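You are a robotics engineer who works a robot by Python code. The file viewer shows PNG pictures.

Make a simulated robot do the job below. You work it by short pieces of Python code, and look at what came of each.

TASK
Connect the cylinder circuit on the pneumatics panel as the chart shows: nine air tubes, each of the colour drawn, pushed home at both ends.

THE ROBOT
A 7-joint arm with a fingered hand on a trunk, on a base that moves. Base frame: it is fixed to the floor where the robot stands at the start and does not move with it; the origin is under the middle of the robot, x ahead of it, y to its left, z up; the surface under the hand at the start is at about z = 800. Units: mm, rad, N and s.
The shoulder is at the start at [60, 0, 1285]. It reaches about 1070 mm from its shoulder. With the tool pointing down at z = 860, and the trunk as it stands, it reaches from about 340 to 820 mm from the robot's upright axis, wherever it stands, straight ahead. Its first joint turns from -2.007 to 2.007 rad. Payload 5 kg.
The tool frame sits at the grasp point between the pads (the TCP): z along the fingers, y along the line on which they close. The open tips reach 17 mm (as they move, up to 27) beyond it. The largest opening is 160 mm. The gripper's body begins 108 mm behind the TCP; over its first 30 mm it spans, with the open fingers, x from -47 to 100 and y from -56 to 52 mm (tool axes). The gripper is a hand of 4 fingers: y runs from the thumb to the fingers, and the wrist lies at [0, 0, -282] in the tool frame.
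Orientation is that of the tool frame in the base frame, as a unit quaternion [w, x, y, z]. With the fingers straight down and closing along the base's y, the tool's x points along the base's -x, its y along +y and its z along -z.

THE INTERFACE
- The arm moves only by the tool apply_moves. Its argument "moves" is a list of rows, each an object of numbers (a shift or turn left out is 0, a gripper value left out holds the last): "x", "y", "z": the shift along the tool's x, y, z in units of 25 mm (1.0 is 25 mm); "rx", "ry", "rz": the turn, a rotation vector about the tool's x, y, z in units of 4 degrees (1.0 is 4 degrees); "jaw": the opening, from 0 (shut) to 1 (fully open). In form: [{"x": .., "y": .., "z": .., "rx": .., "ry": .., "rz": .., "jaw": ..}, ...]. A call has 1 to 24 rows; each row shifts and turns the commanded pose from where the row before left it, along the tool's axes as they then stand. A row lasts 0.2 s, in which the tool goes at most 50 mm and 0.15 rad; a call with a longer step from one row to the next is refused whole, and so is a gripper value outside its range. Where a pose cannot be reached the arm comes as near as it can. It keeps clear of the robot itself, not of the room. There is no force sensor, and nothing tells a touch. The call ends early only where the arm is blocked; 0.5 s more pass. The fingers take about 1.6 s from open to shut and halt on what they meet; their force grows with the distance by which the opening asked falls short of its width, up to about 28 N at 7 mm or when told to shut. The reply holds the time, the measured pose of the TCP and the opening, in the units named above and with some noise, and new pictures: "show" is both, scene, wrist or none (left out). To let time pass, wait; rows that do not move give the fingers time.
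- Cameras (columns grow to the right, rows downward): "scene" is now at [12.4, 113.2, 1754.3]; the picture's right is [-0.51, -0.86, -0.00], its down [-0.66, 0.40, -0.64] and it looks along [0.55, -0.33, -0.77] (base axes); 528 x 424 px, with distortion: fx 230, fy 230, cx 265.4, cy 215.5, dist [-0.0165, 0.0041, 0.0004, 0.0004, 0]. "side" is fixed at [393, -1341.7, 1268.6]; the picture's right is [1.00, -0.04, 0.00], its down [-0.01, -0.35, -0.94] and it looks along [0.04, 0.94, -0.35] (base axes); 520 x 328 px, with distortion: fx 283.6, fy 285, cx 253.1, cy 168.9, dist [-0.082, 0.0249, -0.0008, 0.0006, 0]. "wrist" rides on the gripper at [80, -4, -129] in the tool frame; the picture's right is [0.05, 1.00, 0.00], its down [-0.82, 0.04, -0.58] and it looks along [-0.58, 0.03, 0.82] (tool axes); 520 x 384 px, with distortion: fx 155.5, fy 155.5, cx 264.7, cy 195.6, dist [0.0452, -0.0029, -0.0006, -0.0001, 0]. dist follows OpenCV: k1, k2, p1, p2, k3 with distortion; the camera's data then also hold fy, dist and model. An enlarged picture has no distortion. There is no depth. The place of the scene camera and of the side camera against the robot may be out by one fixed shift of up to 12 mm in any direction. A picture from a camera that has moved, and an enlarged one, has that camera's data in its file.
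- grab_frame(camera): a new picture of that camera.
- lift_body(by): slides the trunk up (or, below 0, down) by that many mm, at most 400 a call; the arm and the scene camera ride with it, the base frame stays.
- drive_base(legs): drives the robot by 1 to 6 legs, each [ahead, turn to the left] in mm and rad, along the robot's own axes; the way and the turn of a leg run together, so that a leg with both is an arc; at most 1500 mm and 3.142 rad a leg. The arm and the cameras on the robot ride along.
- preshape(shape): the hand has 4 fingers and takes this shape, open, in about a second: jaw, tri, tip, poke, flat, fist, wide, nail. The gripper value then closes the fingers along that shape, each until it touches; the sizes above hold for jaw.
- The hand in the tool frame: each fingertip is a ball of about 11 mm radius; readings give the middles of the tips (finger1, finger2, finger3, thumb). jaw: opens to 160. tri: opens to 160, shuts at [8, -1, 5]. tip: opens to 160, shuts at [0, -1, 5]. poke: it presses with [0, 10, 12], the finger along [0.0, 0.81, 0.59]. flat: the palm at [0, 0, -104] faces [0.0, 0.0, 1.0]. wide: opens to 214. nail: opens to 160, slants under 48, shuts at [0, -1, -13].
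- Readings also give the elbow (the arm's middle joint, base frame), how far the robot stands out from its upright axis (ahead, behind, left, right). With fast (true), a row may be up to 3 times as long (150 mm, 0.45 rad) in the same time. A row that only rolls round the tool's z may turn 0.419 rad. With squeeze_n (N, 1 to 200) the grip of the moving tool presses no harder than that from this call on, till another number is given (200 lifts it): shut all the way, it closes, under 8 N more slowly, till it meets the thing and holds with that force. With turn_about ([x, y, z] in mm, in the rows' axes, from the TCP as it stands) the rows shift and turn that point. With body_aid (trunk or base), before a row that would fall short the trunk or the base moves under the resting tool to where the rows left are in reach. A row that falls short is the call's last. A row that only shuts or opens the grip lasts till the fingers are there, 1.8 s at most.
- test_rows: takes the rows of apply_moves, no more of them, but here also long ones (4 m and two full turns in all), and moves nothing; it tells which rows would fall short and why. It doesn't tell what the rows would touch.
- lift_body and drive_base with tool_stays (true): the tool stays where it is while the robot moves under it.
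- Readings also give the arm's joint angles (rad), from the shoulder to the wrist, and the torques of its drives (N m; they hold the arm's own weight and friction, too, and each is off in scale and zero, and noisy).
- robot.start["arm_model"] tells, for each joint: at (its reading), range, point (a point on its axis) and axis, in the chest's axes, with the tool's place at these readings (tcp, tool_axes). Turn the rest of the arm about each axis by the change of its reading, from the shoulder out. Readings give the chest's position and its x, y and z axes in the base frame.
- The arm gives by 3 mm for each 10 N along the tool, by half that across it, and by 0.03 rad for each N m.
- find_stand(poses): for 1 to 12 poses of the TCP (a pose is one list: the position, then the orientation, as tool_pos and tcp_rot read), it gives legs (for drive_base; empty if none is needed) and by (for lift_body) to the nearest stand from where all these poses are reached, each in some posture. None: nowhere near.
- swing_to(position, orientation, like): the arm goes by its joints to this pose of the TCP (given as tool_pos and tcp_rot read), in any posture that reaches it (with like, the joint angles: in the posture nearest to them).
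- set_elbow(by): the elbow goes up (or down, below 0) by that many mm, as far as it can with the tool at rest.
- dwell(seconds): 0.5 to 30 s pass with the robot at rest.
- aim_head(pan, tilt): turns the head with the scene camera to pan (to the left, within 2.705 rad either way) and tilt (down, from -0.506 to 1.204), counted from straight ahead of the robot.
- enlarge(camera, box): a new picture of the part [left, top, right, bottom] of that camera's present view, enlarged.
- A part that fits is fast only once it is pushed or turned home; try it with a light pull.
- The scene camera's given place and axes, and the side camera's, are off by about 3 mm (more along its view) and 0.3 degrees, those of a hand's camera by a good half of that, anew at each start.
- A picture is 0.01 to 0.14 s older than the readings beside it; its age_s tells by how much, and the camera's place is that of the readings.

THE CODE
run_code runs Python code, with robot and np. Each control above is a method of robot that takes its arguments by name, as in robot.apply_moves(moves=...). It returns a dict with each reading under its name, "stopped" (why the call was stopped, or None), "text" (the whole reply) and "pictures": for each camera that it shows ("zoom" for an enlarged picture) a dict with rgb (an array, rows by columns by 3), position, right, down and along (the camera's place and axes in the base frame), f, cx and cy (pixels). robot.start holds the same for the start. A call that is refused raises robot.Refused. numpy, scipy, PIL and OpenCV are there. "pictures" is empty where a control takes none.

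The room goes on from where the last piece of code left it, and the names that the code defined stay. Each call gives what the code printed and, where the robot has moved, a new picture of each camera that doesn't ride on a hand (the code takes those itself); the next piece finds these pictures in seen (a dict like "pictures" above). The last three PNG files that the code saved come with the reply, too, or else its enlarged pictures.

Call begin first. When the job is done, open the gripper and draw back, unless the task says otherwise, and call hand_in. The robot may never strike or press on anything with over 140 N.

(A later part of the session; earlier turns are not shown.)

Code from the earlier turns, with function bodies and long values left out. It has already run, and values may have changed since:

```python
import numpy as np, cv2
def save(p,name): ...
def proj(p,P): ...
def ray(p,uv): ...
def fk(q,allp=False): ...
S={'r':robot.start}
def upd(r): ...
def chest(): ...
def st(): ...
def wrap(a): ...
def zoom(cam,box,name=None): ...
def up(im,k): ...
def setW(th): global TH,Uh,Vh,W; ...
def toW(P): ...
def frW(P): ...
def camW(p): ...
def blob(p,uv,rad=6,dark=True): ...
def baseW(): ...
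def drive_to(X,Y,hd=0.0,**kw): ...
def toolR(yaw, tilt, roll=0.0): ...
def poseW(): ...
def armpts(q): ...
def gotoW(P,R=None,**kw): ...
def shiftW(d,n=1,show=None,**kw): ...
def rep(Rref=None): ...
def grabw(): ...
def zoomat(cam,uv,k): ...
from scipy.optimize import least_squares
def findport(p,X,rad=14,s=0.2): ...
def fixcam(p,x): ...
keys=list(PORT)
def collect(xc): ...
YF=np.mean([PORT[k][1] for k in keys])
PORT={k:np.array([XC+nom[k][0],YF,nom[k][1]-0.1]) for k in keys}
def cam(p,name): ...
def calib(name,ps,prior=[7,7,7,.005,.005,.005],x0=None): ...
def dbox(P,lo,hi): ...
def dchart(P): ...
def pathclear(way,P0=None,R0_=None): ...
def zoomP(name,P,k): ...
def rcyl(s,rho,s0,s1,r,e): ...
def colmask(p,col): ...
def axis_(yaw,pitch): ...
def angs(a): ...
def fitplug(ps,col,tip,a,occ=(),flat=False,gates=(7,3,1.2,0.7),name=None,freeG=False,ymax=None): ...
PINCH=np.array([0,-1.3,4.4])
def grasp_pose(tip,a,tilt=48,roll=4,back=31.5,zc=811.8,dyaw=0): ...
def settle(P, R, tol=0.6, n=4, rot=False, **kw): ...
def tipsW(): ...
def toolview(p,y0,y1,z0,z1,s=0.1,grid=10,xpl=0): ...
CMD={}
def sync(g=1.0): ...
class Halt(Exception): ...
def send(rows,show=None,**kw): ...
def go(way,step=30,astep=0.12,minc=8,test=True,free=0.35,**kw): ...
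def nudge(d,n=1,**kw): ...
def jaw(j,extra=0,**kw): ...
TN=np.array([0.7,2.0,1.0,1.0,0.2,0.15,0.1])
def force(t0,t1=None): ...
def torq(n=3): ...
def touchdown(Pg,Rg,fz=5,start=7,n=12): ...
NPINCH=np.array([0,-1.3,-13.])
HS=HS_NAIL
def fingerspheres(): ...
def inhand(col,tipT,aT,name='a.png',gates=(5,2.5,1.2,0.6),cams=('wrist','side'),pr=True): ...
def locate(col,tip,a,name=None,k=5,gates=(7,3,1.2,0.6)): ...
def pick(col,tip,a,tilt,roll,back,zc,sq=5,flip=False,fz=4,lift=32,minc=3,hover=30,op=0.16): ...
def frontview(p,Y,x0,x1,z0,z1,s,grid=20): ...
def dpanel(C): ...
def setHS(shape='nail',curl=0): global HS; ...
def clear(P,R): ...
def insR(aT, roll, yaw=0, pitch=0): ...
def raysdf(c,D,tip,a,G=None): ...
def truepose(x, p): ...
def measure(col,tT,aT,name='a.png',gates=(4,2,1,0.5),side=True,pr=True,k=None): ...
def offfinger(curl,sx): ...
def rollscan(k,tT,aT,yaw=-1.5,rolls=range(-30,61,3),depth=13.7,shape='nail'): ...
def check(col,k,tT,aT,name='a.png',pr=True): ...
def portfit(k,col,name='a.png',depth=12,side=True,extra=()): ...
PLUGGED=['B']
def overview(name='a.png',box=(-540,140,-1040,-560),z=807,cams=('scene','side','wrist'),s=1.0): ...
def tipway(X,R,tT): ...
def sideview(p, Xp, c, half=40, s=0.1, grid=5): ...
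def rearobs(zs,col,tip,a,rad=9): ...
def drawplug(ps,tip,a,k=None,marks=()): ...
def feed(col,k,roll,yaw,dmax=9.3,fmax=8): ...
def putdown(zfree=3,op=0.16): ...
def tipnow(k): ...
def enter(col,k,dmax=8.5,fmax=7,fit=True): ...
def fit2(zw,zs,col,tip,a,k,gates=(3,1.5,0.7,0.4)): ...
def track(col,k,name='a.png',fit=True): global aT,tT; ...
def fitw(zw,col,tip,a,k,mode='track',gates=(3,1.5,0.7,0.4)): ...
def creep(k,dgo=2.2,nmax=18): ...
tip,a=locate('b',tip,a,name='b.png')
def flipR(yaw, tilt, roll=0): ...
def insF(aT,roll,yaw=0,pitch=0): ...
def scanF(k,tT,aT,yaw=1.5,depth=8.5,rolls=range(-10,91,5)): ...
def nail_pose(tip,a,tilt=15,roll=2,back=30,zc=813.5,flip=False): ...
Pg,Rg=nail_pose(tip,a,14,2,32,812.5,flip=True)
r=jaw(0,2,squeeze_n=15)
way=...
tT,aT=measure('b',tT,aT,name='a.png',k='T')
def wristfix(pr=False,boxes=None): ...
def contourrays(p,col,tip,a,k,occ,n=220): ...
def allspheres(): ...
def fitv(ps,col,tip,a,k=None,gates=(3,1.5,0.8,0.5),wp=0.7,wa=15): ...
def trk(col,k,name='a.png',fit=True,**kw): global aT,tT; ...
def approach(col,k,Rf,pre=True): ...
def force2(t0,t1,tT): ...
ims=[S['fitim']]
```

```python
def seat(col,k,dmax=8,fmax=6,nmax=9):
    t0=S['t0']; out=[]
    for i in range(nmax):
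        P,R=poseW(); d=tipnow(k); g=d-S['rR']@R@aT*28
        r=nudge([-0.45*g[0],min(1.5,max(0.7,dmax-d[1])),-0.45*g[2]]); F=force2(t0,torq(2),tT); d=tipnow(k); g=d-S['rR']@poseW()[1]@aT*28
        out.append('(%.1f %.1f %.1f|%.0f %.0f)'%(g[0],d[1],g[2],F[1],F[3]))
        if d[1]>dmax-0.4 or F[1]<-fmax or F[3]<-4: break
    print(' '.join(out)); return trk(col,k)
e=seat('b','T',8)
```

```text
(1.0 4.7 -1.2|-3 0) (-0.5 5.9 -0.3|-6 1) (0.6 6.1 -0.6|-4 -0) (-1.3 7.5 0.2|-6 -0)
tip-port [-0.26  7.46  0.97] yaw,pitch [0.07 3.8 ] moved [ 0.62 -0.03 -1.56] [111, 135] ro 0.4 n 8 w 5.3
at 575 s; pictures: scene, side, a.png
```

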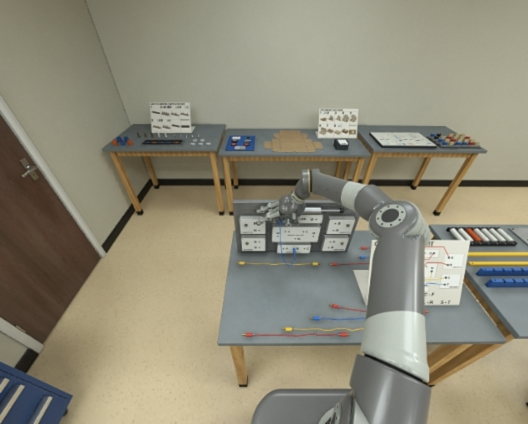

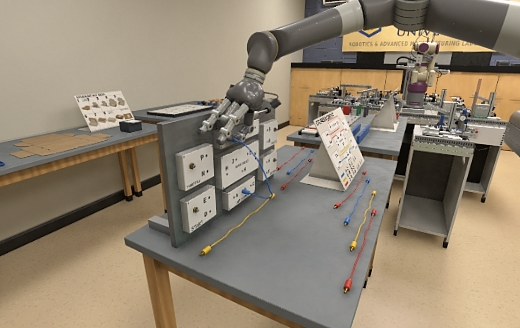

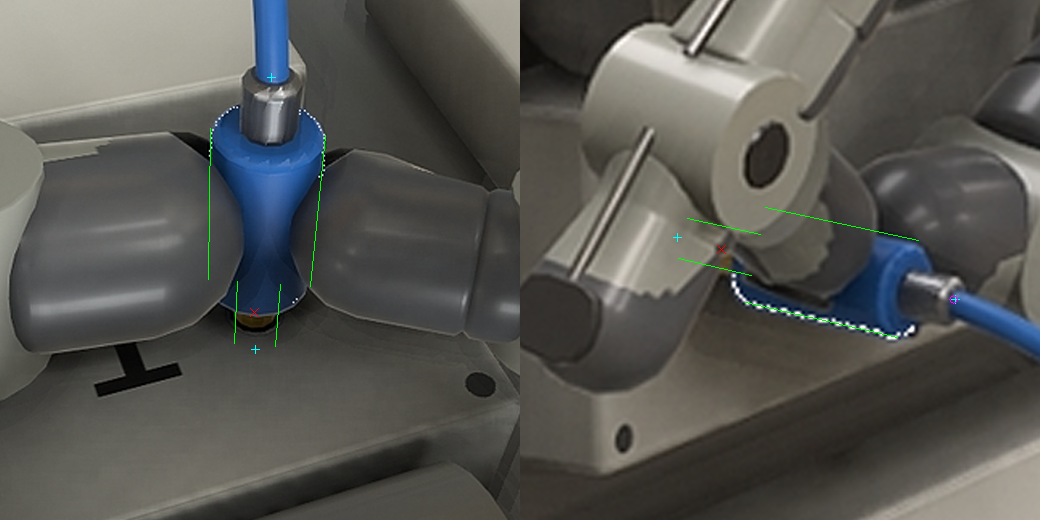

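```python
def release_up():
    P,R=poseW(); d=P-CMD['P']; nudge([0,min(0,d[1]*0.7),0]); jaw(0.17,squeeze_n=200)
    u=-CMD['R'][:,2]; nudge(u*24+[0,-8,0],4); nudge(u*16+[0,-30,0],3)
release_up(); setHS('nail',0)
go([(CMD['P']+[0,-60,20],CMD['R'])],minc=0,test=False)
tip,a=portfit('T','b',depth=7.5); st()
```

```text
T front [-0.75 -5.57  0.16] yaw,pitch [-0.28  2.49] [(84, 243, 0.2), (67, 241, 0.18)]
{'time': 580.3, 'tool_pos': [460.5, -597.1, 1112.4], 'tcp_rot': [0.154, 0.936, -0.279, -0.15], 'width': 26.7, 'joint angles': [0.726, 0.911, 1.049, 1.606, -0.785, 0.925, -1.452], 'robot x, y, heading': [1100.2, -909.7, 2.568], 'chest position': [1101.0, -911.1, 1286.1], 'elbow': [931.4, -582.3, 1508.4]}
at 580 s; pictures: scene, side, a.png
```

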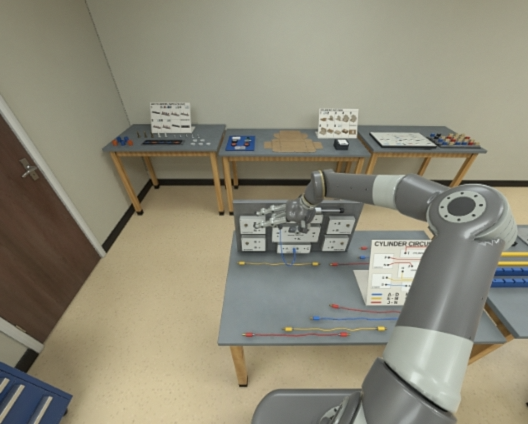

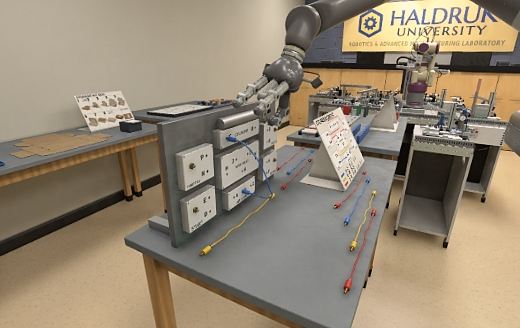

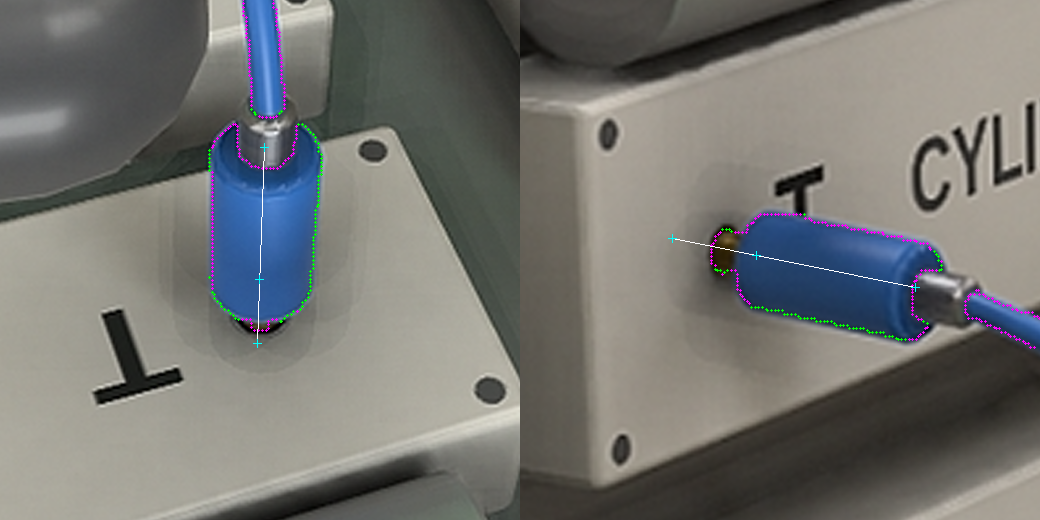

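```python
def regrasp(col,k,tip,a,tilt=62,back=33.5):
    global tT,aT
    setHS('tip',0); Rg=toolR(-1.5,tilt+np.degrees(angs(a)[1]),0); Pg=tip-a*back-Rg@PINCH
    go([(Pg+[0,-55,45],Rg)],minc=3)
    tip,a=portfit(k,col,name=None,depth=tip[1]-YF); rb=truepose(wristfix()[0],grabw())[0]-poseW()[0]
    Pg=tip-a*back-Rg@PINCH-rb
    go([(Pg+[0,-12,14],Rg),(Pg,Rg)],step=8,minc=1,test=False)
    P,R,_=truepose(wristfix()[0],grabw()); e=tip-a*back-(P+R@PINCH); print('grip error',e)
    if np.abs(e).max()>1.2: nudge(e*0.7)
    t0=torq(); r=jaw(0,2,squeeze_n=15); P,R,_=truepose(wristfix()[0],grabw()); tT=R.T@(tip-P); aT=R.T@a
    print(r['width'],r['fingertips'],force(t0,torq(2))); out=[]
    for i in range(4):
        nudge([0,-3,0]); out.append(force(t0,torq(2))[1])
    print('pull',np.round(out,1)); nudge([0,-16,0],3)
    return trk(col,k,wp=0.3,wa=8)
def turn_to_top():
    setHS('nail',0)
    go([([-270,-770,1170],flipR(0,10)),([-270,-790,1170],toolR(90,0)),([-270,-770,1150],toolR(0,35))],step=40,astep=0.14)
    upd(robot.preshape(shape='tip')); jaw(0.17,squeeze_n=200); setHS('tip',0)
turn_to_top(); st()
e=regrasp('b','T',tip,a); st()
```

```text
{'time': 590.6, 'tool_pos': [505.2, -639.3, 1148.3], 'tcp_rot': [-0.29, 0.265, 0.916, 0.084], 'width': 27.3, 'joint angles': [-0.239, 0.278, -0.028, 2.135, -0.77, 0.197, 2.409], 'robot x, y, heading': [1100.2, -909.7, 2.568], 'chest position': [1100.9, -911.4, 1283.7], 'elbow': [914.4, -829.1, 1646.3]}
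T front [ 0.09 -6.41 -0.6 ] yaw,pitch [-0.79  1.3 ] [(159, 262, 0.18), (79, 239, 0.21)]
grip error [ 1.05 -1.44  0.99]
8.6 [[29.6, 103.3, 0.6], [0.0, 14.9, 6.0], [-30.1, 103.1, 1.3], [-0.1, -15.4, 3.9]] [-0.67  3.26 -0.62]
pull [ 1.5 -0.   0.8 -0.4]
tip-port [  1.46 -22.06  -0.24] yaw,pitch [1.47 1.21] moved [-0.27 -0.67 -0.65] [226, 84] ro None n 5 w 8.5
{'time': 604.4, 'tool_pos': [402.2, -568.6, 1063.7], 'tcp_rot': [-0.509, 0.245, 0.81, 0.157], 'width': 8.5, 'joint angles': [-0.915, 1.012, -0.841, 2.026, 0.204, -0.789, 2.548], 'robot x, y, heading': [1100.2, -909.7, 2.568], 'chest position': [1101.0, -911.5, 1284.5], 'elbow': [716.6, -965.2, 1467.0]}
at 604 s; pictures: scene, side, a.png
```

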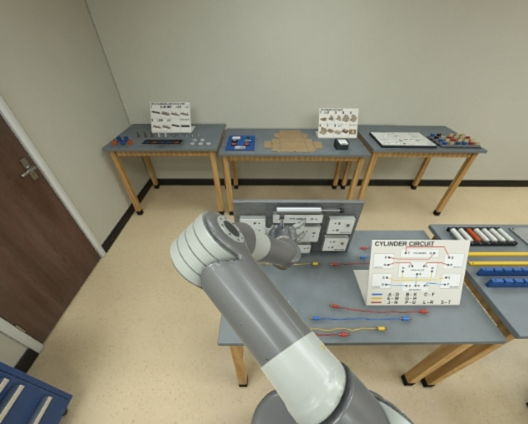

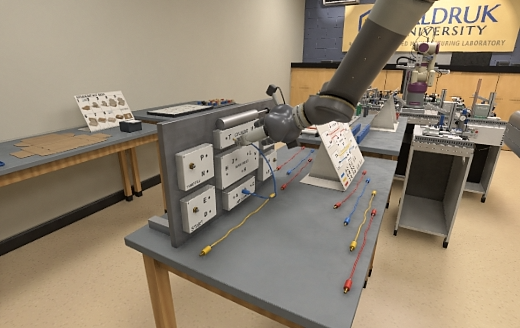

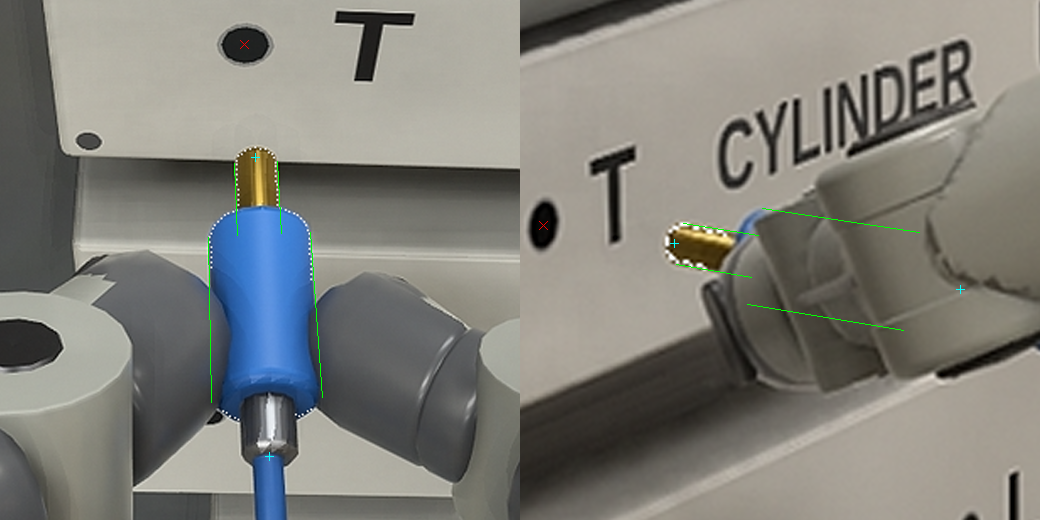

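```python
o=rollscan('K',tT,aT,yaw=-2,depth=13.7,rolls=range(-15,31,5),shape='tip'); print(tT,aT,np.degrees(np.arctan2(aT[0],aT[2])),(tT-PINCH)@aT)
r=jaw(0,1,squeeze_n=200); setHS('tip',2)
go([tipway(PORT['T']+[0,-50,0],insR(aT,0,-2),tT),tipway(PORT['K']+[0,-50,10],insR(aT,0,-2),tT)],step=15,minc=3)
approach('b','K',lambda a:insR(a,0,-2)); ims=[S['fitim']]
hit=creep('K'); e=trk('b','K'); ims.append(S['fitim']); save(np.vstack(ims),'a.png')
```

```text
K -15:5/5/2 -10:5/5/2 -5:5/5/2 0:5/5/2 5:5/5/2 10:5/5/2 15:5/5/2 20:5/5/2 25:5/5/2 30:5/5/1
[13.85 -2.26 33.64] [ 0.45 -0.05  0.89] 26.94060692533015 32.342646289241515
tip-port [  1.19 -14.82   0.4 ] yaw,pitch [-1.84  0.9 ] moved [-0.33 -0.61  2.69] [143, 99] ro None n 7 w 8.3
tip-port [-0.11 -5.32 -0.18] yaw,pitch [-1.63 -0.92] moved [ 0.82 -0.01 -2.26] [197, 68] ro None n 7 w 8.2
(-0.1 -5.3 -0.2|0) (-0.1 -5.3 -0.2|2) (-0.1 -2.9 0.0|-0) (-1.1 -2.4 -0.5|-1) (-1.0 -2.4 -0.5|1) (0.8 -0.5 1.7|1) (0.3 -0.5 -1.0|-3) HIT
tip-port [ 0.52 -0.74  0.06] yaw,pitch [-0.9  -0.73] moved [ 0.15 -0.3   1.28] [111, 40] ro None n 5 w 8.2
at 614 s; pictures: scene, side, a.png
```

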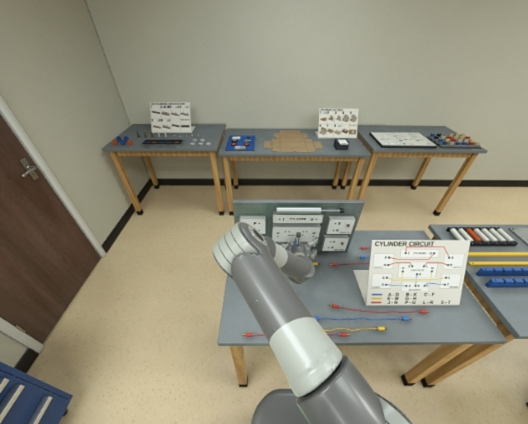

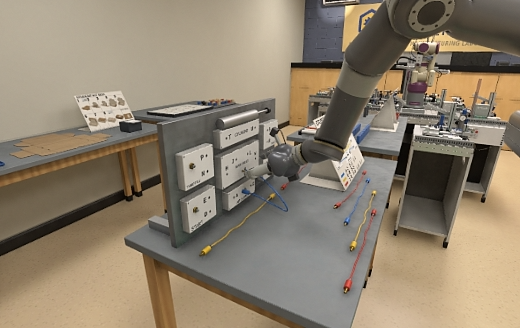

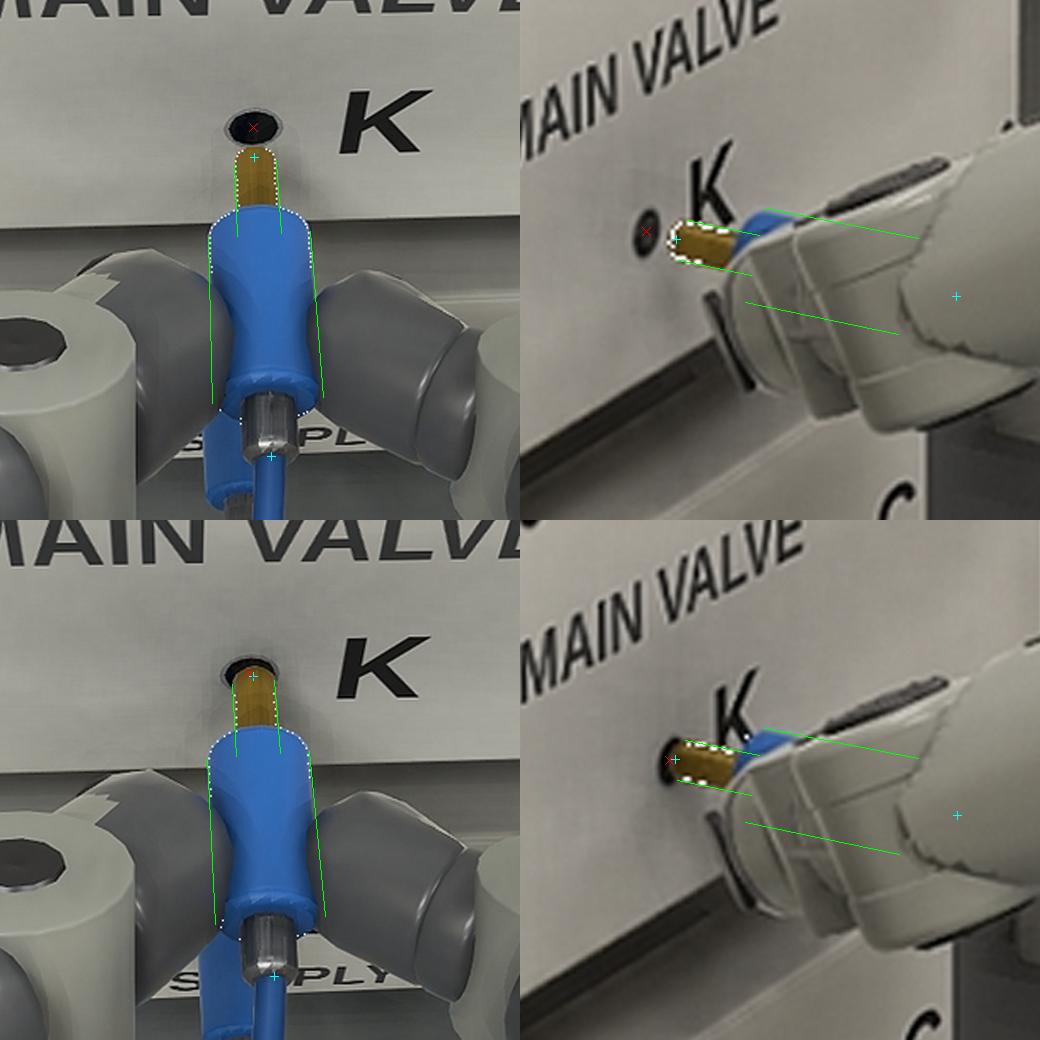

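```python
def creep(k,dgo=2.2,nmax=18,fh=3.5):
    t0=S['t0']; out=[]; hit=False
    for i in range(nmax):
        d=tipnow(k); lat=np.hypot(d[0],d[2]); F=force2(t0,np.array(S['r']['joint torques']),tT)
        if F[1]<-fh+0.5 and d[1]>-2.5:
            F=force2(t0,torq(4),tT); hit=F[1]<-fh
        out.append('(%.1f %.1f %.1f|%.0f)'%(*d,F[1]))
        if d[1]>dgo or hit: break
        fw=0.8 if (lat<1.0 or d[1]<-1.8) else 0.1
        if d[1]>0 and lat<1.5: fw=0.9
        nudge([-0.35*d[0],fw,-0.35*d[2]])
    print(' '.join(out),'HIT' if hit else 'free'); return hit
def pushhome(col,k,fmax=21,nmax=16):
    t0=S['t0']; out=[]
    for i in range(nmax):
        P,R=poseW(); d=tipnow(k); g=d-S['rR']@R@aT*30
        r=nudge([-0.3*g[0],2.0,-0.3*g[2]]); F=force2(t0,torq(2),tT); d=tipnow(k); g=d-S['rR']@poseW()[1]@aT*30
        out.append('(%.1f %.1f %.1f|%.0f %.0f)'%(g[0],d[1],g[2],F[1],F[3]))
        if d[1]>17.5 or F[1]<-fmax or F[3]<-5: break
    print(' '.join(out))
hit=creep('K'); e=trk('b','K')
if e[1]>1.2:
    pushhome('b','K'); e=trk('b','K')
```

```text
(0.5 -0.7 0.1|-3) (-0.5 -0.3 1.2|0) (0.5 -1.1 -1.3|-2) (0.1 0.7 0.3|-2) (0.1 0.7 0.2|-2) (-0.2 0.1 0.7|2) (0.3 2.8 0.5|-1) free
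tip-port [-0.23  2.55 -0.63] yaw,pitch [0.02 0.4 ] moved [-0.08  0.1  -0.74] [152, 10] ro None n 5 w 8.2
(-0.3 3.1 -0.6|-4 -1) (-0.3 4.4 -0.2|-6 1) (-0.4 7.8 0.1|-3 -2) (-0.6 8.4 -0.5|-5 -1) (0.8 9.7 -0.6|-8 0) (0.8 10.6 -0.4|-10 -2) (0.9 9.4 -0.6|-13 -1) (0.4 14.3 -0.4|-13 -1) (0.6 14.5 -0.5|-15 -0) (0.8 14.9 -1.7|-16 -1) (0.5 15.3 -1.7|-18 -1) (0.4 15.6 0.3|-22 -1)
tip-port [-0.6  15.81 -1.61] yaw,pitch [2.72 1.  ] moved [-1.51 -0.3  -3.59] [128, 0] ro None n 4 w 9.4
at 627 s; pictures: scene, side, a.png
```

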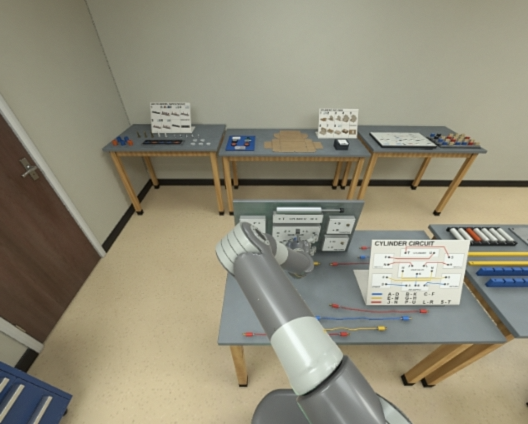

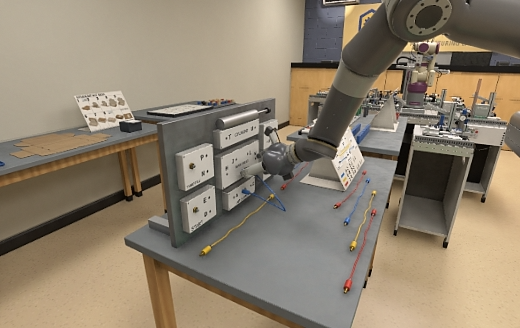

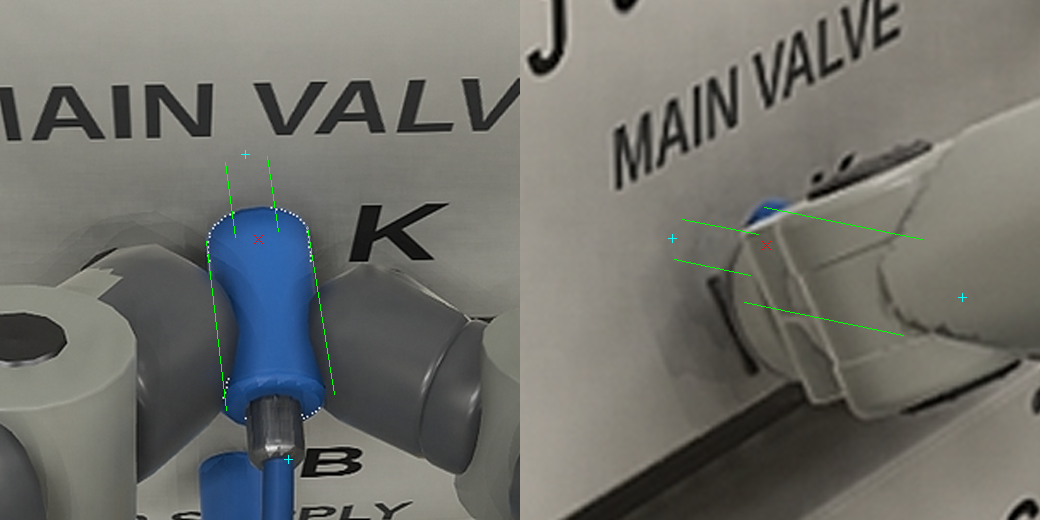

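```python
def finish(col,k,name='a.png',pull=True):
    t0=S['t0']; P,R=poseW(); d=(P-CMD['P'])[1]; nudge([0,d+1.0,0],3); out=[]
    if pull:
        for i in range(5):
            F=force2(t0,torq(2),tT); out.append(round(F[1],1))
            if F[1]>3.5: break
            nudge([0,-1.5,0])
        P,R=poseW(); nudge([0,(P-CMD['P'])[1]*0.8,0])
    print('pull',out); jaw(0.16,squeeze_n=200); setHS('tip',0)
    nudge([0,-14,14],3); nudge([0,-25,22],3)
    go([(PORT[k]+[0,-80,60],toolR(0,50,0))],minc=1,test=False)
    tip,a=portfit(k,col,name=name,depth=13.5)
    if k not in PLUGGED: PLUGGED.append(k)
    return tip,a
tip,a=finish('b','K')
go([([-200,-800,1080],toolR(0,30))]); st()
overview('b.png',box=(-540,660,-1040,-480),cams=('scene','side'))
```

```text
pull [np.float64(-3.6), np.float64(-4.9), np.float64(-2.4), np.float64(-0.3), np.float64(1.0)]
K front [ 0.1   0.31 -0.1 ] yaw,pitch [-1.27 -2.72] [(158, 267, 0.2), (138, 402, 0.24)]
{'time': 638.3, 'tool_pos': [566.1, -597.0, 1081.3], 'tcp_rot': [-0.249, 0.268, 0.928, 0.073], 'width': 26.3, 'joint angles': [0.066, 0.36, 0.136, 2.21, -0.995, 0.099, 2.536], 'robot x, y, heading': [1100.2, -909.7, 2.568], 'chest position': [1100.0, -911.3, 1286.4], 'elbow': [909.2, -781.6, 1635.0]}
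at 638 s; pictures: scene, side, a.png, b.png
```

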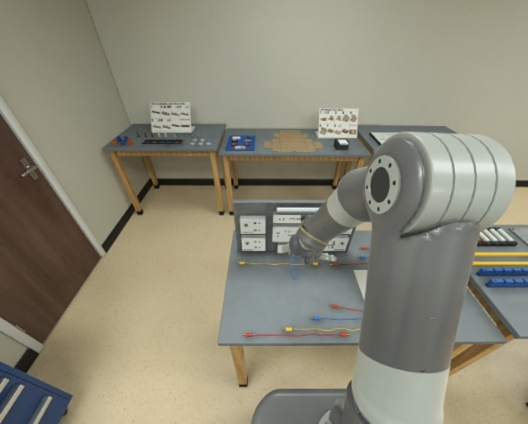

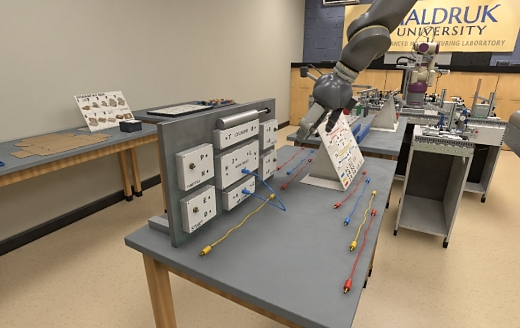

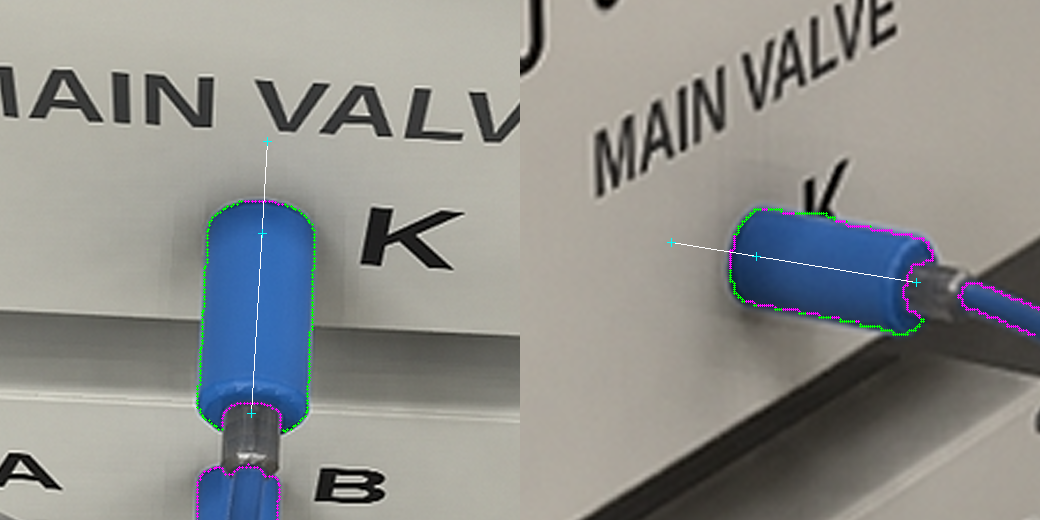

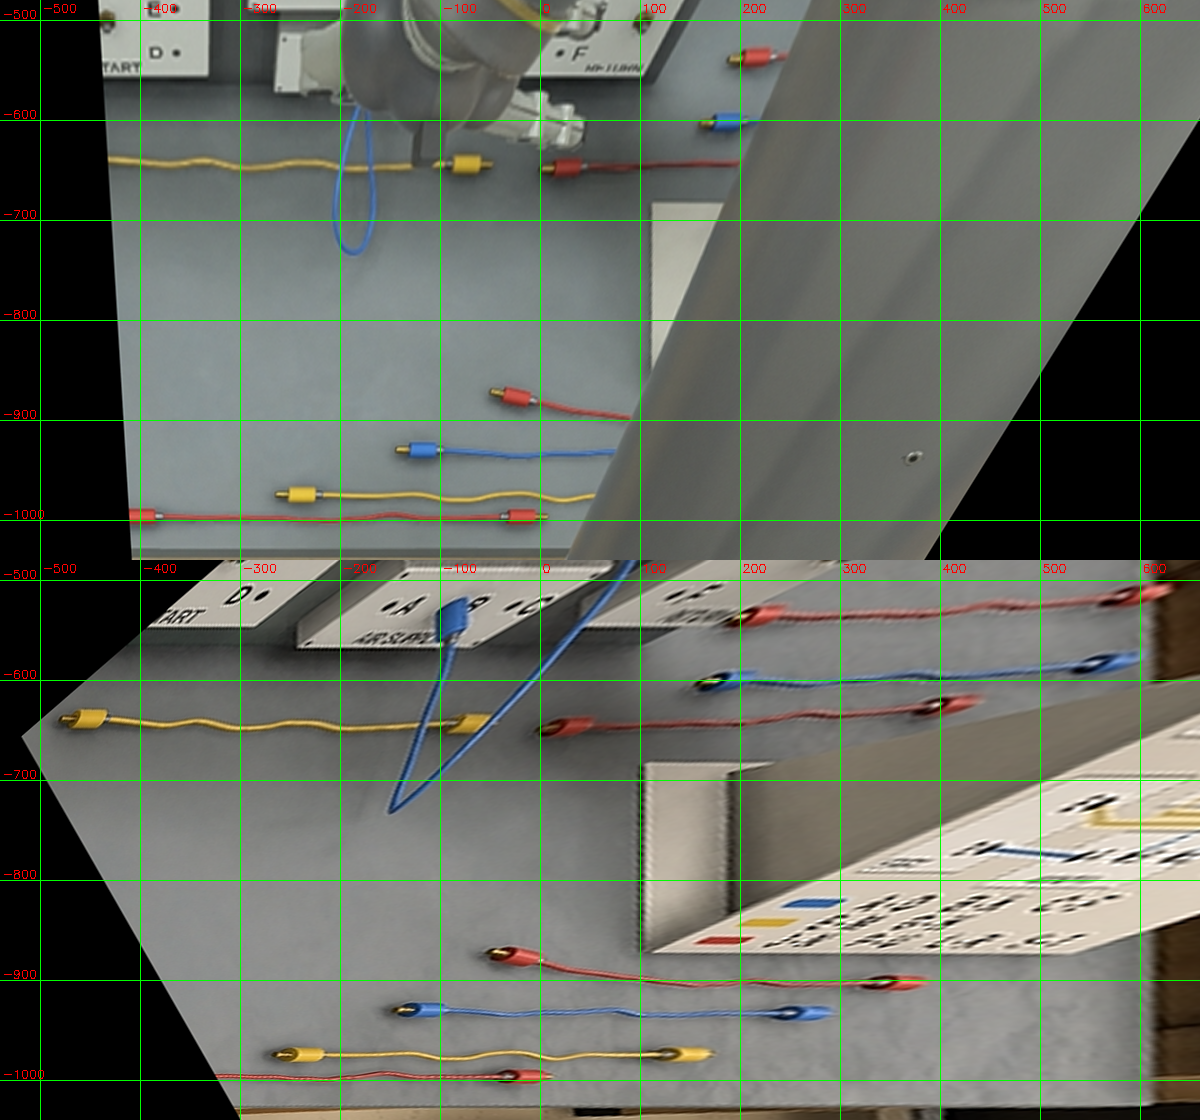

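```python
PL0=list(PLUGGED); PLAN={}
for k in 'ADCFMEHGJNLRUPST':
    best=[]
    for al in (25,30,35,40):
        aa=np.array([np.sin(np.radians(al)),0,np.cos(np.radians(al))]); tt=PINCH+aa*33
        for ro in range(-15,31,5):
            R=insR(aa,ro,-2); P=PORT[k]+[0,13.7,0]-R@tt; v=[]
            for cu,op in ((2,0),(0,5)):
                setHS('tip',cu); HS[:5,1]-=op; HS[6:10,1]+=op; c=clear(P,R); v+=[x[0] for x in c.values()]
            best.append((min(min(v),3)-0.03*abs(ro)-0.03*abs(al-28),al,ro,min(v)))
    best.sort(reverse=True); print(k,[b[1:] for b in best[:4]]); PLAN[k]=best[0][1:3]; PLUGGED.append(k)
PLUGGED=PL0; setHS('tip',0)
```

```text
A [(30, 10, -1.3), (25, 15, -1.5), (25, 10, -2.1), (35, 10, -2.5)]
D [(25, 0, 1.8), (25, 5, 0.6), (30, 5, -0.6), (30, 0, -0.8)]
C [(25, -10, -2.3), (30, -10, -3.4), (30, -15, -3.7), (30, -5, -4.1)]
F [(25, -15, 3.1), (25, -10, 2.8), (25, -5, 2.0), (30, -15, 1.4)]
M [(30, -15, 5.6), (25, -15, 5.9), (35, -15, 3.4), (40, -15, 1.2)]
E [(25, 0, -1.1), (25, -5, -1.1), (25, -10, -1.0), (25, 5, -1.2)]
H [(25, 30, 2.4), (30, 30, 0.2), (25, -10, -1.0), (25, -15, -1.0)]
G [(25, 5, 3.8), (30, 10, 3.2), (25, 10, 3.7), (35, 10, 3.4)]
J [(25, 10, 2.2), (30, 10, 1.5), (35, 10, 1.0), (25, 5, 0.2)]
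N [(25, 5, 2.4), (30, 5, 1.7), (35, 5, 1.0), (25, 10, -1.3)]
L [(30, 0, 6.2), (25, 0, 6.2), (35, 0, 6.2), (30, 5, 4.5)]
R [(25, -15, 3.2), (25, -10, 2.8), (25, -5, 2.0), (30, -15, 1.4)]
U [(25, -10, 4.4), (30, 30, 4.3), (25, 30, 6.0), (30, -5, 2.0)]
P [(25, 0, -1.1), (25, -5, -1.1), (25, -10, -1.0), (25, 5, -1.2)]
S [(25, 5, 3.8), (30, 10, 6.2), (25, 10, 6.2), (35, 10, 5.7)]
T [(25, 30, 1.0), (30, 30, -0.3), (25, -10, -1.0), (25, -15, -1.0)]
at 638 s; pictures: none, as the robot has not moved
```

```python
def to_nail():
    if S['r']['shape']!='nail': upd(robot.preshape(shape='nail'))
    jaw(0.16,squeeze_n=200); setHS('nail',0)
def yawnow():
    R=CMD['R']; y=R[:,1]; return np.degrees(np.arctan2(y[1],y[0]))
def turn_at(P,yaw_to,yaw_from=None):
    # upright turn at a high place, never across the wrist's stop near tool yaw -90
    y0=yawnow() if yaw_from is None else yaw_from
    if y0<-75: y0+=360
    n=int(np.ceil(abs(yaw_to-y0)/80))
    go([(P,toolR(y0+(yaw_to-y0)*i/max(n,1),0)) for i in range(n+1)],step=40,astep=0.14)
def pickF(col,tip,a,back=34,tilt=14,roll=2,hi=110,turnP=None,minc=3):
    global tT,aT
    psi=np.degrees(angs(a)[0]); ty=psi+180
    if ty>315: ty-=360
    Pg,Rg=nail_pose(tip,a,tilt,roll,back,812.5,flip=True); setHS('nail',0); print('clear',clear(Pg,Rg))
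    if turnP is not False: turn_at(turnP if turnP is not None else [np.clip(Pg[0],-420,-60),np.clip(Pg[1],-900,-790),1020],ty)
    to_nail()
    go([(Pg+[0,0,hi],Rg),(Pg+[0,0,55],Rg)],minc=minc)
    tip,a=locate(col,tip,a,gates=(9,4,1.5,0.6))
    tT,aT=pick(col,tip,a,tilt,roll,back,812.5,flip=True,lift=16,minc=minc)
    r=jaw(0,2,squeeze_n=15); nudge([0,0,24],2); setHS('nail',2)
    P,R=poseW(); zw=zoomP('wrist',P+R@(tT-aT*16),4.5); tp,ap,info,ro,pts=fitv([zw],col,P+R@tT,R@aT,gates=(4,2,1,0.5),wp=0.5,wa=30)
    tT=R.T@(tp-P); aT=R.T@ap; S['pickim']=drawplug([zw],tp,ap)
    print('held w',r['width'],'tT',tT,'al',np.degrees(np.arctan2(-aT[0],aT[2])).round(1),'pinch-to-tip',((tT-NPINCH)@aT).round(1),info,np.array(S['r']['joint angles']))
pickF('b',np.array([-143,-929,807.]),axis_(np.radians(90),0))
go([tipway([-300,-920,870],flipR(90,14,2),tT),tipway([-470,-890,880],flipR(70,14,2),tT)],step=20)
overview('b.png',cams=('side',)); save(S['pickim'],'a.png')
```

```text
clear {'table': (-0.1, 0), 'panel': (262.3, 4), 'nuts': (271.3, 52), 'chart': (99.0, 0), 'plugs': (238.0, 4)}
located [-147.45 -929.82  807.  ] 89.6 [(146, 231, 0.12)]
located [-145.74 -929.12  806.98] 89.6 [(154, 249, 0.13)]
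touch -2.7 [-0.16  1.16  0.06] [812.5  825.96 813.  ] [-0.86 -0.27  7.05]
closed 10.3 [[30.2, 119.0, -10.4], [0.4, 12.6, -11.9], [-30.3, 120.7, -10.6], [0.3, -18.7, -14.0]] [809.59 819.28 810.59] [0.47 2.13 5.33]
lifted 7.1 [[30.1, 106.3, -0.8], [-0.7, 12.0, -11.9], [-30.3, 109.3, -2.1], [0.0, -18.8, -14.6]]
held w 5.6 tT [-32.21  -1.37   1.02] al 75.8 pinch-to-tip 34.7 [152] [ 1.07  1.27  0.89  2.   -1.47  0.82 -2.74]
at 668 s; pictures: scene, side, b.png, a.png
```

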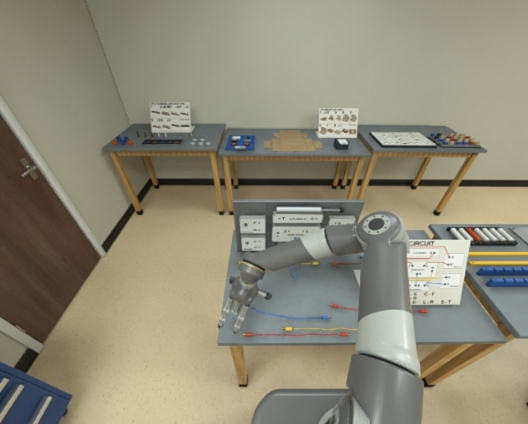

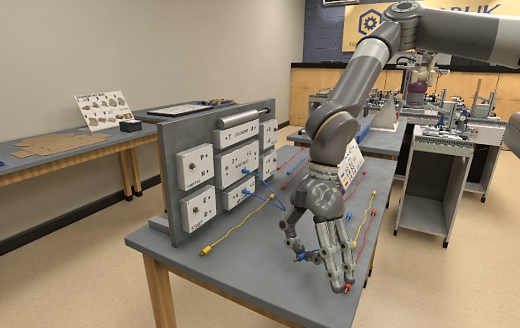

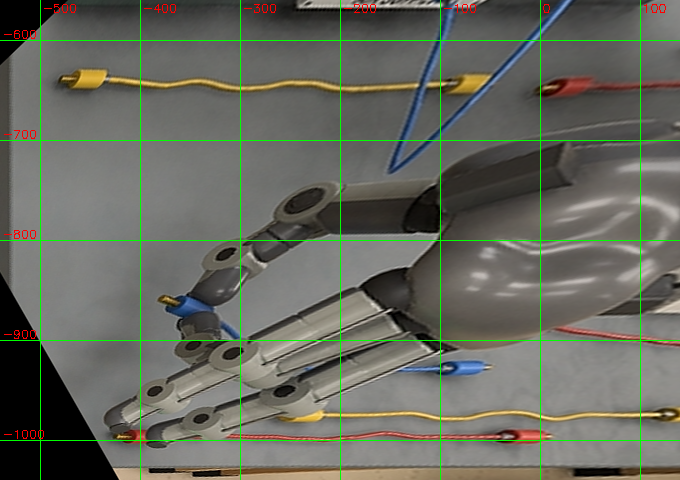

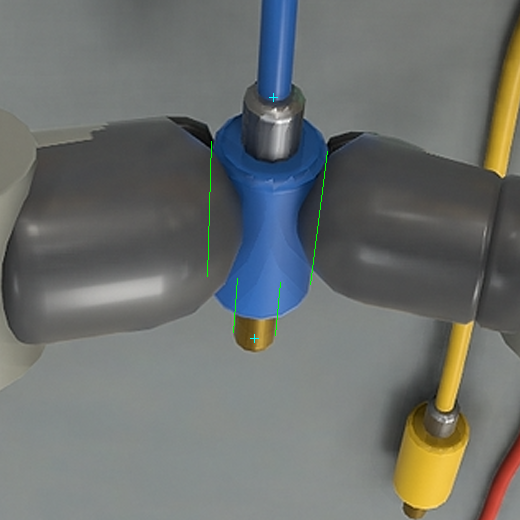

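```python
def small(im,k=0.6): return cv2.resize(np.ascontiguousarray(im),None,fx=k,fy=k,interpolation=cv2.INTER_AREA)
def getin(col,k,tries=3):
    for i in range(tries):
        hit=creep(k); e=trk(col,k,name=None)
        if e[1]>1.3 and np.hypot(e[0],e[2])<2.2: return True
        if np.hypot(e[0],e[2])>1.2:
            nudge([0,-3.5-max(0,(CMD['P']-poseW()[0])[1]),0]); e=trk(col,k,name=None)
    return False
def park(col,k='T',via=(),roll=22,yaw=2,dmax=8):
    setHS('nail',2)
    way=list(via)+[tipway(PORT[k]+[0,-85,0],insF(aT,15,10),tT),tipway(PORT[k]+[0,-40,0],insF(aT,roll,yaw),tT)]
    go(way,step=15,astep=0.08,minc=4)
    trk(col,k,name=None,wp=0.25,wa=8,gates=(5,2.5,1.2,0.6))
    approach(col,k,lambda a:insF(a,roll,yaw)); ims=[S['fitim']]
    ok=getin(col,k); ims.append(S['fitim'])
    if not ok: save(np.vstack(ims),'a.png'); raise Halt('not in')
    e=seat(col,k,dmax,fmax=7)
    if e[1]<6.3: e=seat(col,k,dmax,fmax=9,nmax=3)
    ims.append(S['fitim'])
    if e[1]<5.5: save(np.vstack(ims),'a.png'); raise Halt('shallow')
    release_up(); setHS('nail',0)
    go([(CMD['P']+[0,-60,20],CMD['R'])],minc=0,test=False)
    S['parked']=portfit(k,col,depth=e[1],name=None); ims.append(S['fitim'])
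    ims=[small(i,0.5) for i in ims]; save(np.vstack([np.hstack(ims[:2]),np.hstack(ims[2:])]),'a.png')
park('b',via=[tipway([-400,-840,980],flipR(45,14,2),tT)])
```

```text
tip-port [ -0.23 -41.2    0.11] yaw,pitch [1.25 1.8 ] moved [-0.64 -0.62  1.74] [160, 75] ro 1.0 n 7 w 5.0
tip-port [  0.45 -16.14  -1.56] yaw,pitch [ 1.93 -0.11] moved [-0.61  0.21 -1.16] [159, 95] ro 2.1 n 8 w 5.0
tip-port [-0.1  -4.79 -0.86] yaw,pitch [1.76 0.31] moved [ 1.53 -1.89  0.22] [131, 102] ro 2.2 n 11 w 5.0
(-0.1 -4.8 -0.9|-0) (2.0 -3.9 -0.2|0) (-1.3 -1.2 -0.7|-1) (-0.9 -2.9 -0.4|1) (2.1 -3.1 -1.4|1) (0.9 -1.7 0.7|1) (0.8 -1.7 0.8|-0) (-0.3 -0.0 0.6|-0) (0.2 0.2 -0.6|1) (0.6 2.0 0.5|-0) (-0.2 1.5 -1.1|1) (0.5 3.0 0.8|-0) free
tip-port [1.78 2.93 0.05] yaw,pitch [-2.11 -0.53] moved [ 0.34  0.3  -1.24] [186, 108] ro 1.9 n 10 w 5.0
(-0.7 3.3 -0.4|-2 0) (-0.9 3.9 0.9|-3 -0) (0.9 7.0 0.5|-3 -0) (0.9 7.0 0.5|-2 -1) (0.4 7.9 -0.1|-4 -1)
tip-port [1.5  7.8  0.09] yaw,pitch [-2.16  0.08] moved [1.3  0.39 0.36] [176, 114] ro 0.6 n 9 w 4.1
T front [-2.08 -5.47  1.01] yaw,pitch [-0.96  2.6 ] [(79, 239, 0.22), (61, 238, 0.18)]
at 694 s; pictures: scene, side, a.png
```

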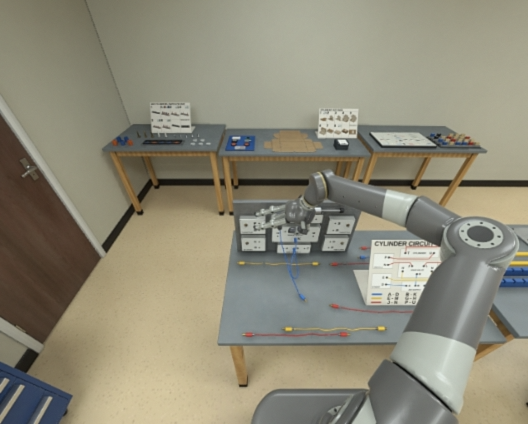

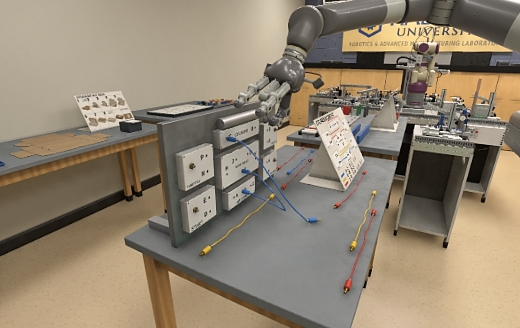

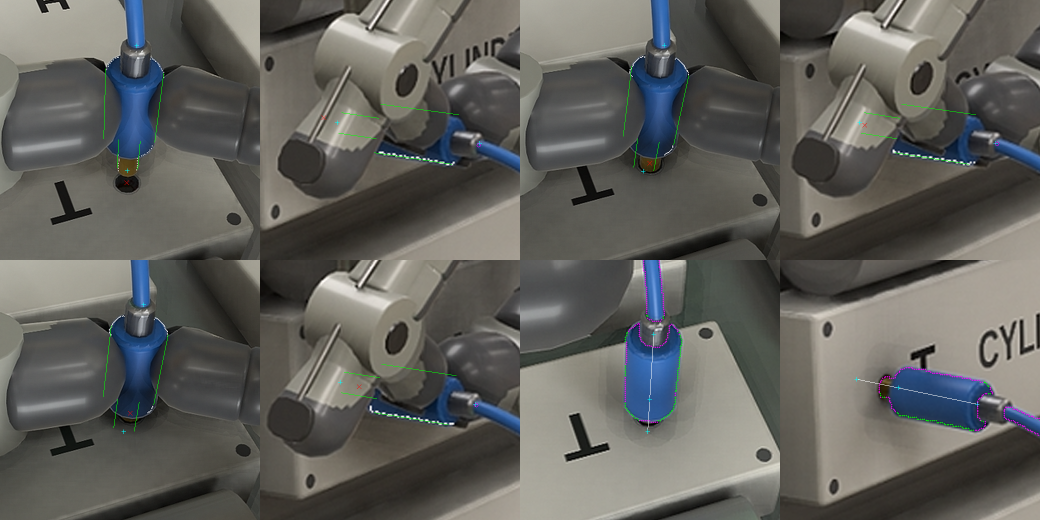

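```python
def armclear():
    pts=armpts(S['r']['joint angles']); C=np.array([pts[3]*(1-t)+pts[5]*t for t in np.linspace(0,1,9)]+[pts[1]*(1-t)+pts[3]*t for t in np.linspace(0.3,1,5)])
    return round(float(min(dchart(C).min(),dpanel(C).min(),(C[:,2]-800).min())-58))
_send=send
def send(rows,show=None,**kw):
    r=_send(rows,show,**kw); c=armclear()
    if c<25: print('ARM CLEARANCE',c)
    return r
def plug(col,k,al=None,roll=None,via=(),src='T'):
    global tT,aT
    al=al or PLAN[k][0]; roll=PLAN[k][1] if roll is None else roll
    turn_to_top(); tip,a=S['parked']; tip=tip.copy(); tip[0]=PORT[src][0]; tip[2]=PORT[src][2]; a=axis_(0,np.radians(1.5))
    regrasp(col,src,tip,a,tilt=90-al); ims=[S['fitim']]
    r=jaw(0,1,squeeze_n=200); setHS('tip',2)
    if r['width']<5: save(ims[0],'a.png'); raise Halt('bad grip')
    print('al',np.degrees(np.arctan2(aT[0],aT[2])).round(1),'pinch-to-tip',((tT-PINCH)@aT).round(1))
    Rf=lambda a:insR(a,roll,-2)
    go([tipway(PORT[src]+[0,-60,0],insR(aT,0,-2),tT)]+[tipway(v,Rf(aT),tT) for v in via]+[tipway(PORT[k]+[0,-62,12],Rf(aT),tT)],step=15,minc=2)
    approach(col,k,Rf); ims.append(S['fitim'])
    ok=getin(col,k); ims.append(S['fitim'])
    if not ok: save(np.vstack(ims[1:]),'a.png'); raise Halt('not in')
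    pushhome(col,k)
    tip,a=finish(col,k,name=None); ims.append(S['fitim'])
    ims=[small(i,0.5) for i in ims]; save(np.vstack([np.hstack(ims[:2]),np.hstack(ims[2:])]),'a.png')
def finish(col,k,name='a.png',pull=True):
    t0=S['t0']; P,R=poseW(); d=(P-CMD['P'])[1]; nudge([0,d+0.5,0],3); out=[]
    if pull:
        for i in range(6):
            F=force2(t0,torq(2),tT); out.append(round(float(F[1]),1))
            if F[1]>3.5: break
            nudge([0,-1.6,0])
        P,R=poseW(); nudge([0,(P-CMD['P'])[1]*0.8,0])
    print('pull',out); jaw(0.14,squeeze_n=200); setHS('tip',0)
    u=-CMD['R'][:,2]; u[1]=0; u/=np.linalg.norm(u)
    nudge(u*14+[0,-14,0],3); nudge([0,-25,22],3)
    go([(PORT[k]+[0,-80,60],toolR(0,50,0))],minc=1,test=False)
    tip,a=portfit(k,col,name=name,depth=13.5)
    if k not in PLUGGED: PLUGGED.append(k)
    return tip,a
plug('b','A',al=28,roll=12)
go([([-200,-760,1100],toolR(0,30))]); overview('b.png',cams=('side','wrist'))
```

```text
T front [ 0.15 -5.78 -0.68] yaw,pitch [-1.14  0.74] [(161, 263, 0.2), (68, 237, 0.24)]
grip error [ 0.87 -1.11  1.63]
9.9 [[29.8, 105.5, 0.1], [-0.6, 13.7, 6.2], [-30.1, 104.5, 0.3], [0.1, -16.8, 3.7]] [ 0.5   1.04 -0.53]
pull [ 5.5 -0.1  1.8  1.3]
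tip-port [  0.65 -21.47   0.07] yaw,pitch [0.8  1.06] moved [-0.19  0.37  0.86] [245, 107] ro None n 5 w 9.9
al 27.6 pinch-to-tip 33.4
tip-port [ -1.34 -15.47   1.34] yaw,pitch [-1.74  0.31] moved [-1.46 -0.45  2.12] [162, 160] ro None n 6 w 10.0
tip-port [ 0.09 -4.65  0.31] yaw,pitch [-1.52  0.21] moved [ 2.18  0.5  -1.94] [214, 150] ro None n 5 w 10.0
(0.1 -4.7 0.3|-1) (0.8 -4.7 0.7|-2) (0.2 -3.1 -1.7|-2) (0.4 -2.8 -0.6|-2) (-0.5 -1.1 -0.9|1) (-0.7 -0.2 -0.2|-2) (-0.5 -0.3 -0.2|-2) (-0.3 0.9 -1.1|-1) (-0.2 0.8 0.4|-2) (0.8 1.7 0.9|-2) (0.3 2.3 0.5|-3) free
tip-port [ 0.35  3.24 -0.38] yaw,pitch [-1.34 -0.44] moved [-1.71  1.07 -0.83] [168, 96] ro None n 3 w 10.0
(-0.7 5.1 -1.6|-3 0) (0.5 6.0 -1.1|-6 1) (1.0 7.4 0.3|-5 2) (0.3 9.3 0.1|-6 -1) (-0.4 10.4 -0.8|-6 0) (-1.3 10.7 -0.6|-10 1) (1.0 10.7 -1.7|-10 -2) (-0.1 13.0 -1.3|-13 -1) (-1.2 15.8 -1.2|-11 -1) (-1.2 16.2 -1.4|-17 -1) (0.2 17.0 -1.3|-18 -2) (0.1 17.3 -1.3|-19 -3) (0.2 17.6 -1.6|-25 -2)
pull [-7.6, -3.7, -3.2, 0.7, 3.0, 3.6]
A front [ 0.15  0.12 -0.17] yaw,pitch [-0.43 -2.54] [(162, 257, 0.18), (74, 250, 0.24)]
at 758 s; pictures: scene, side, a.png, b.png
```

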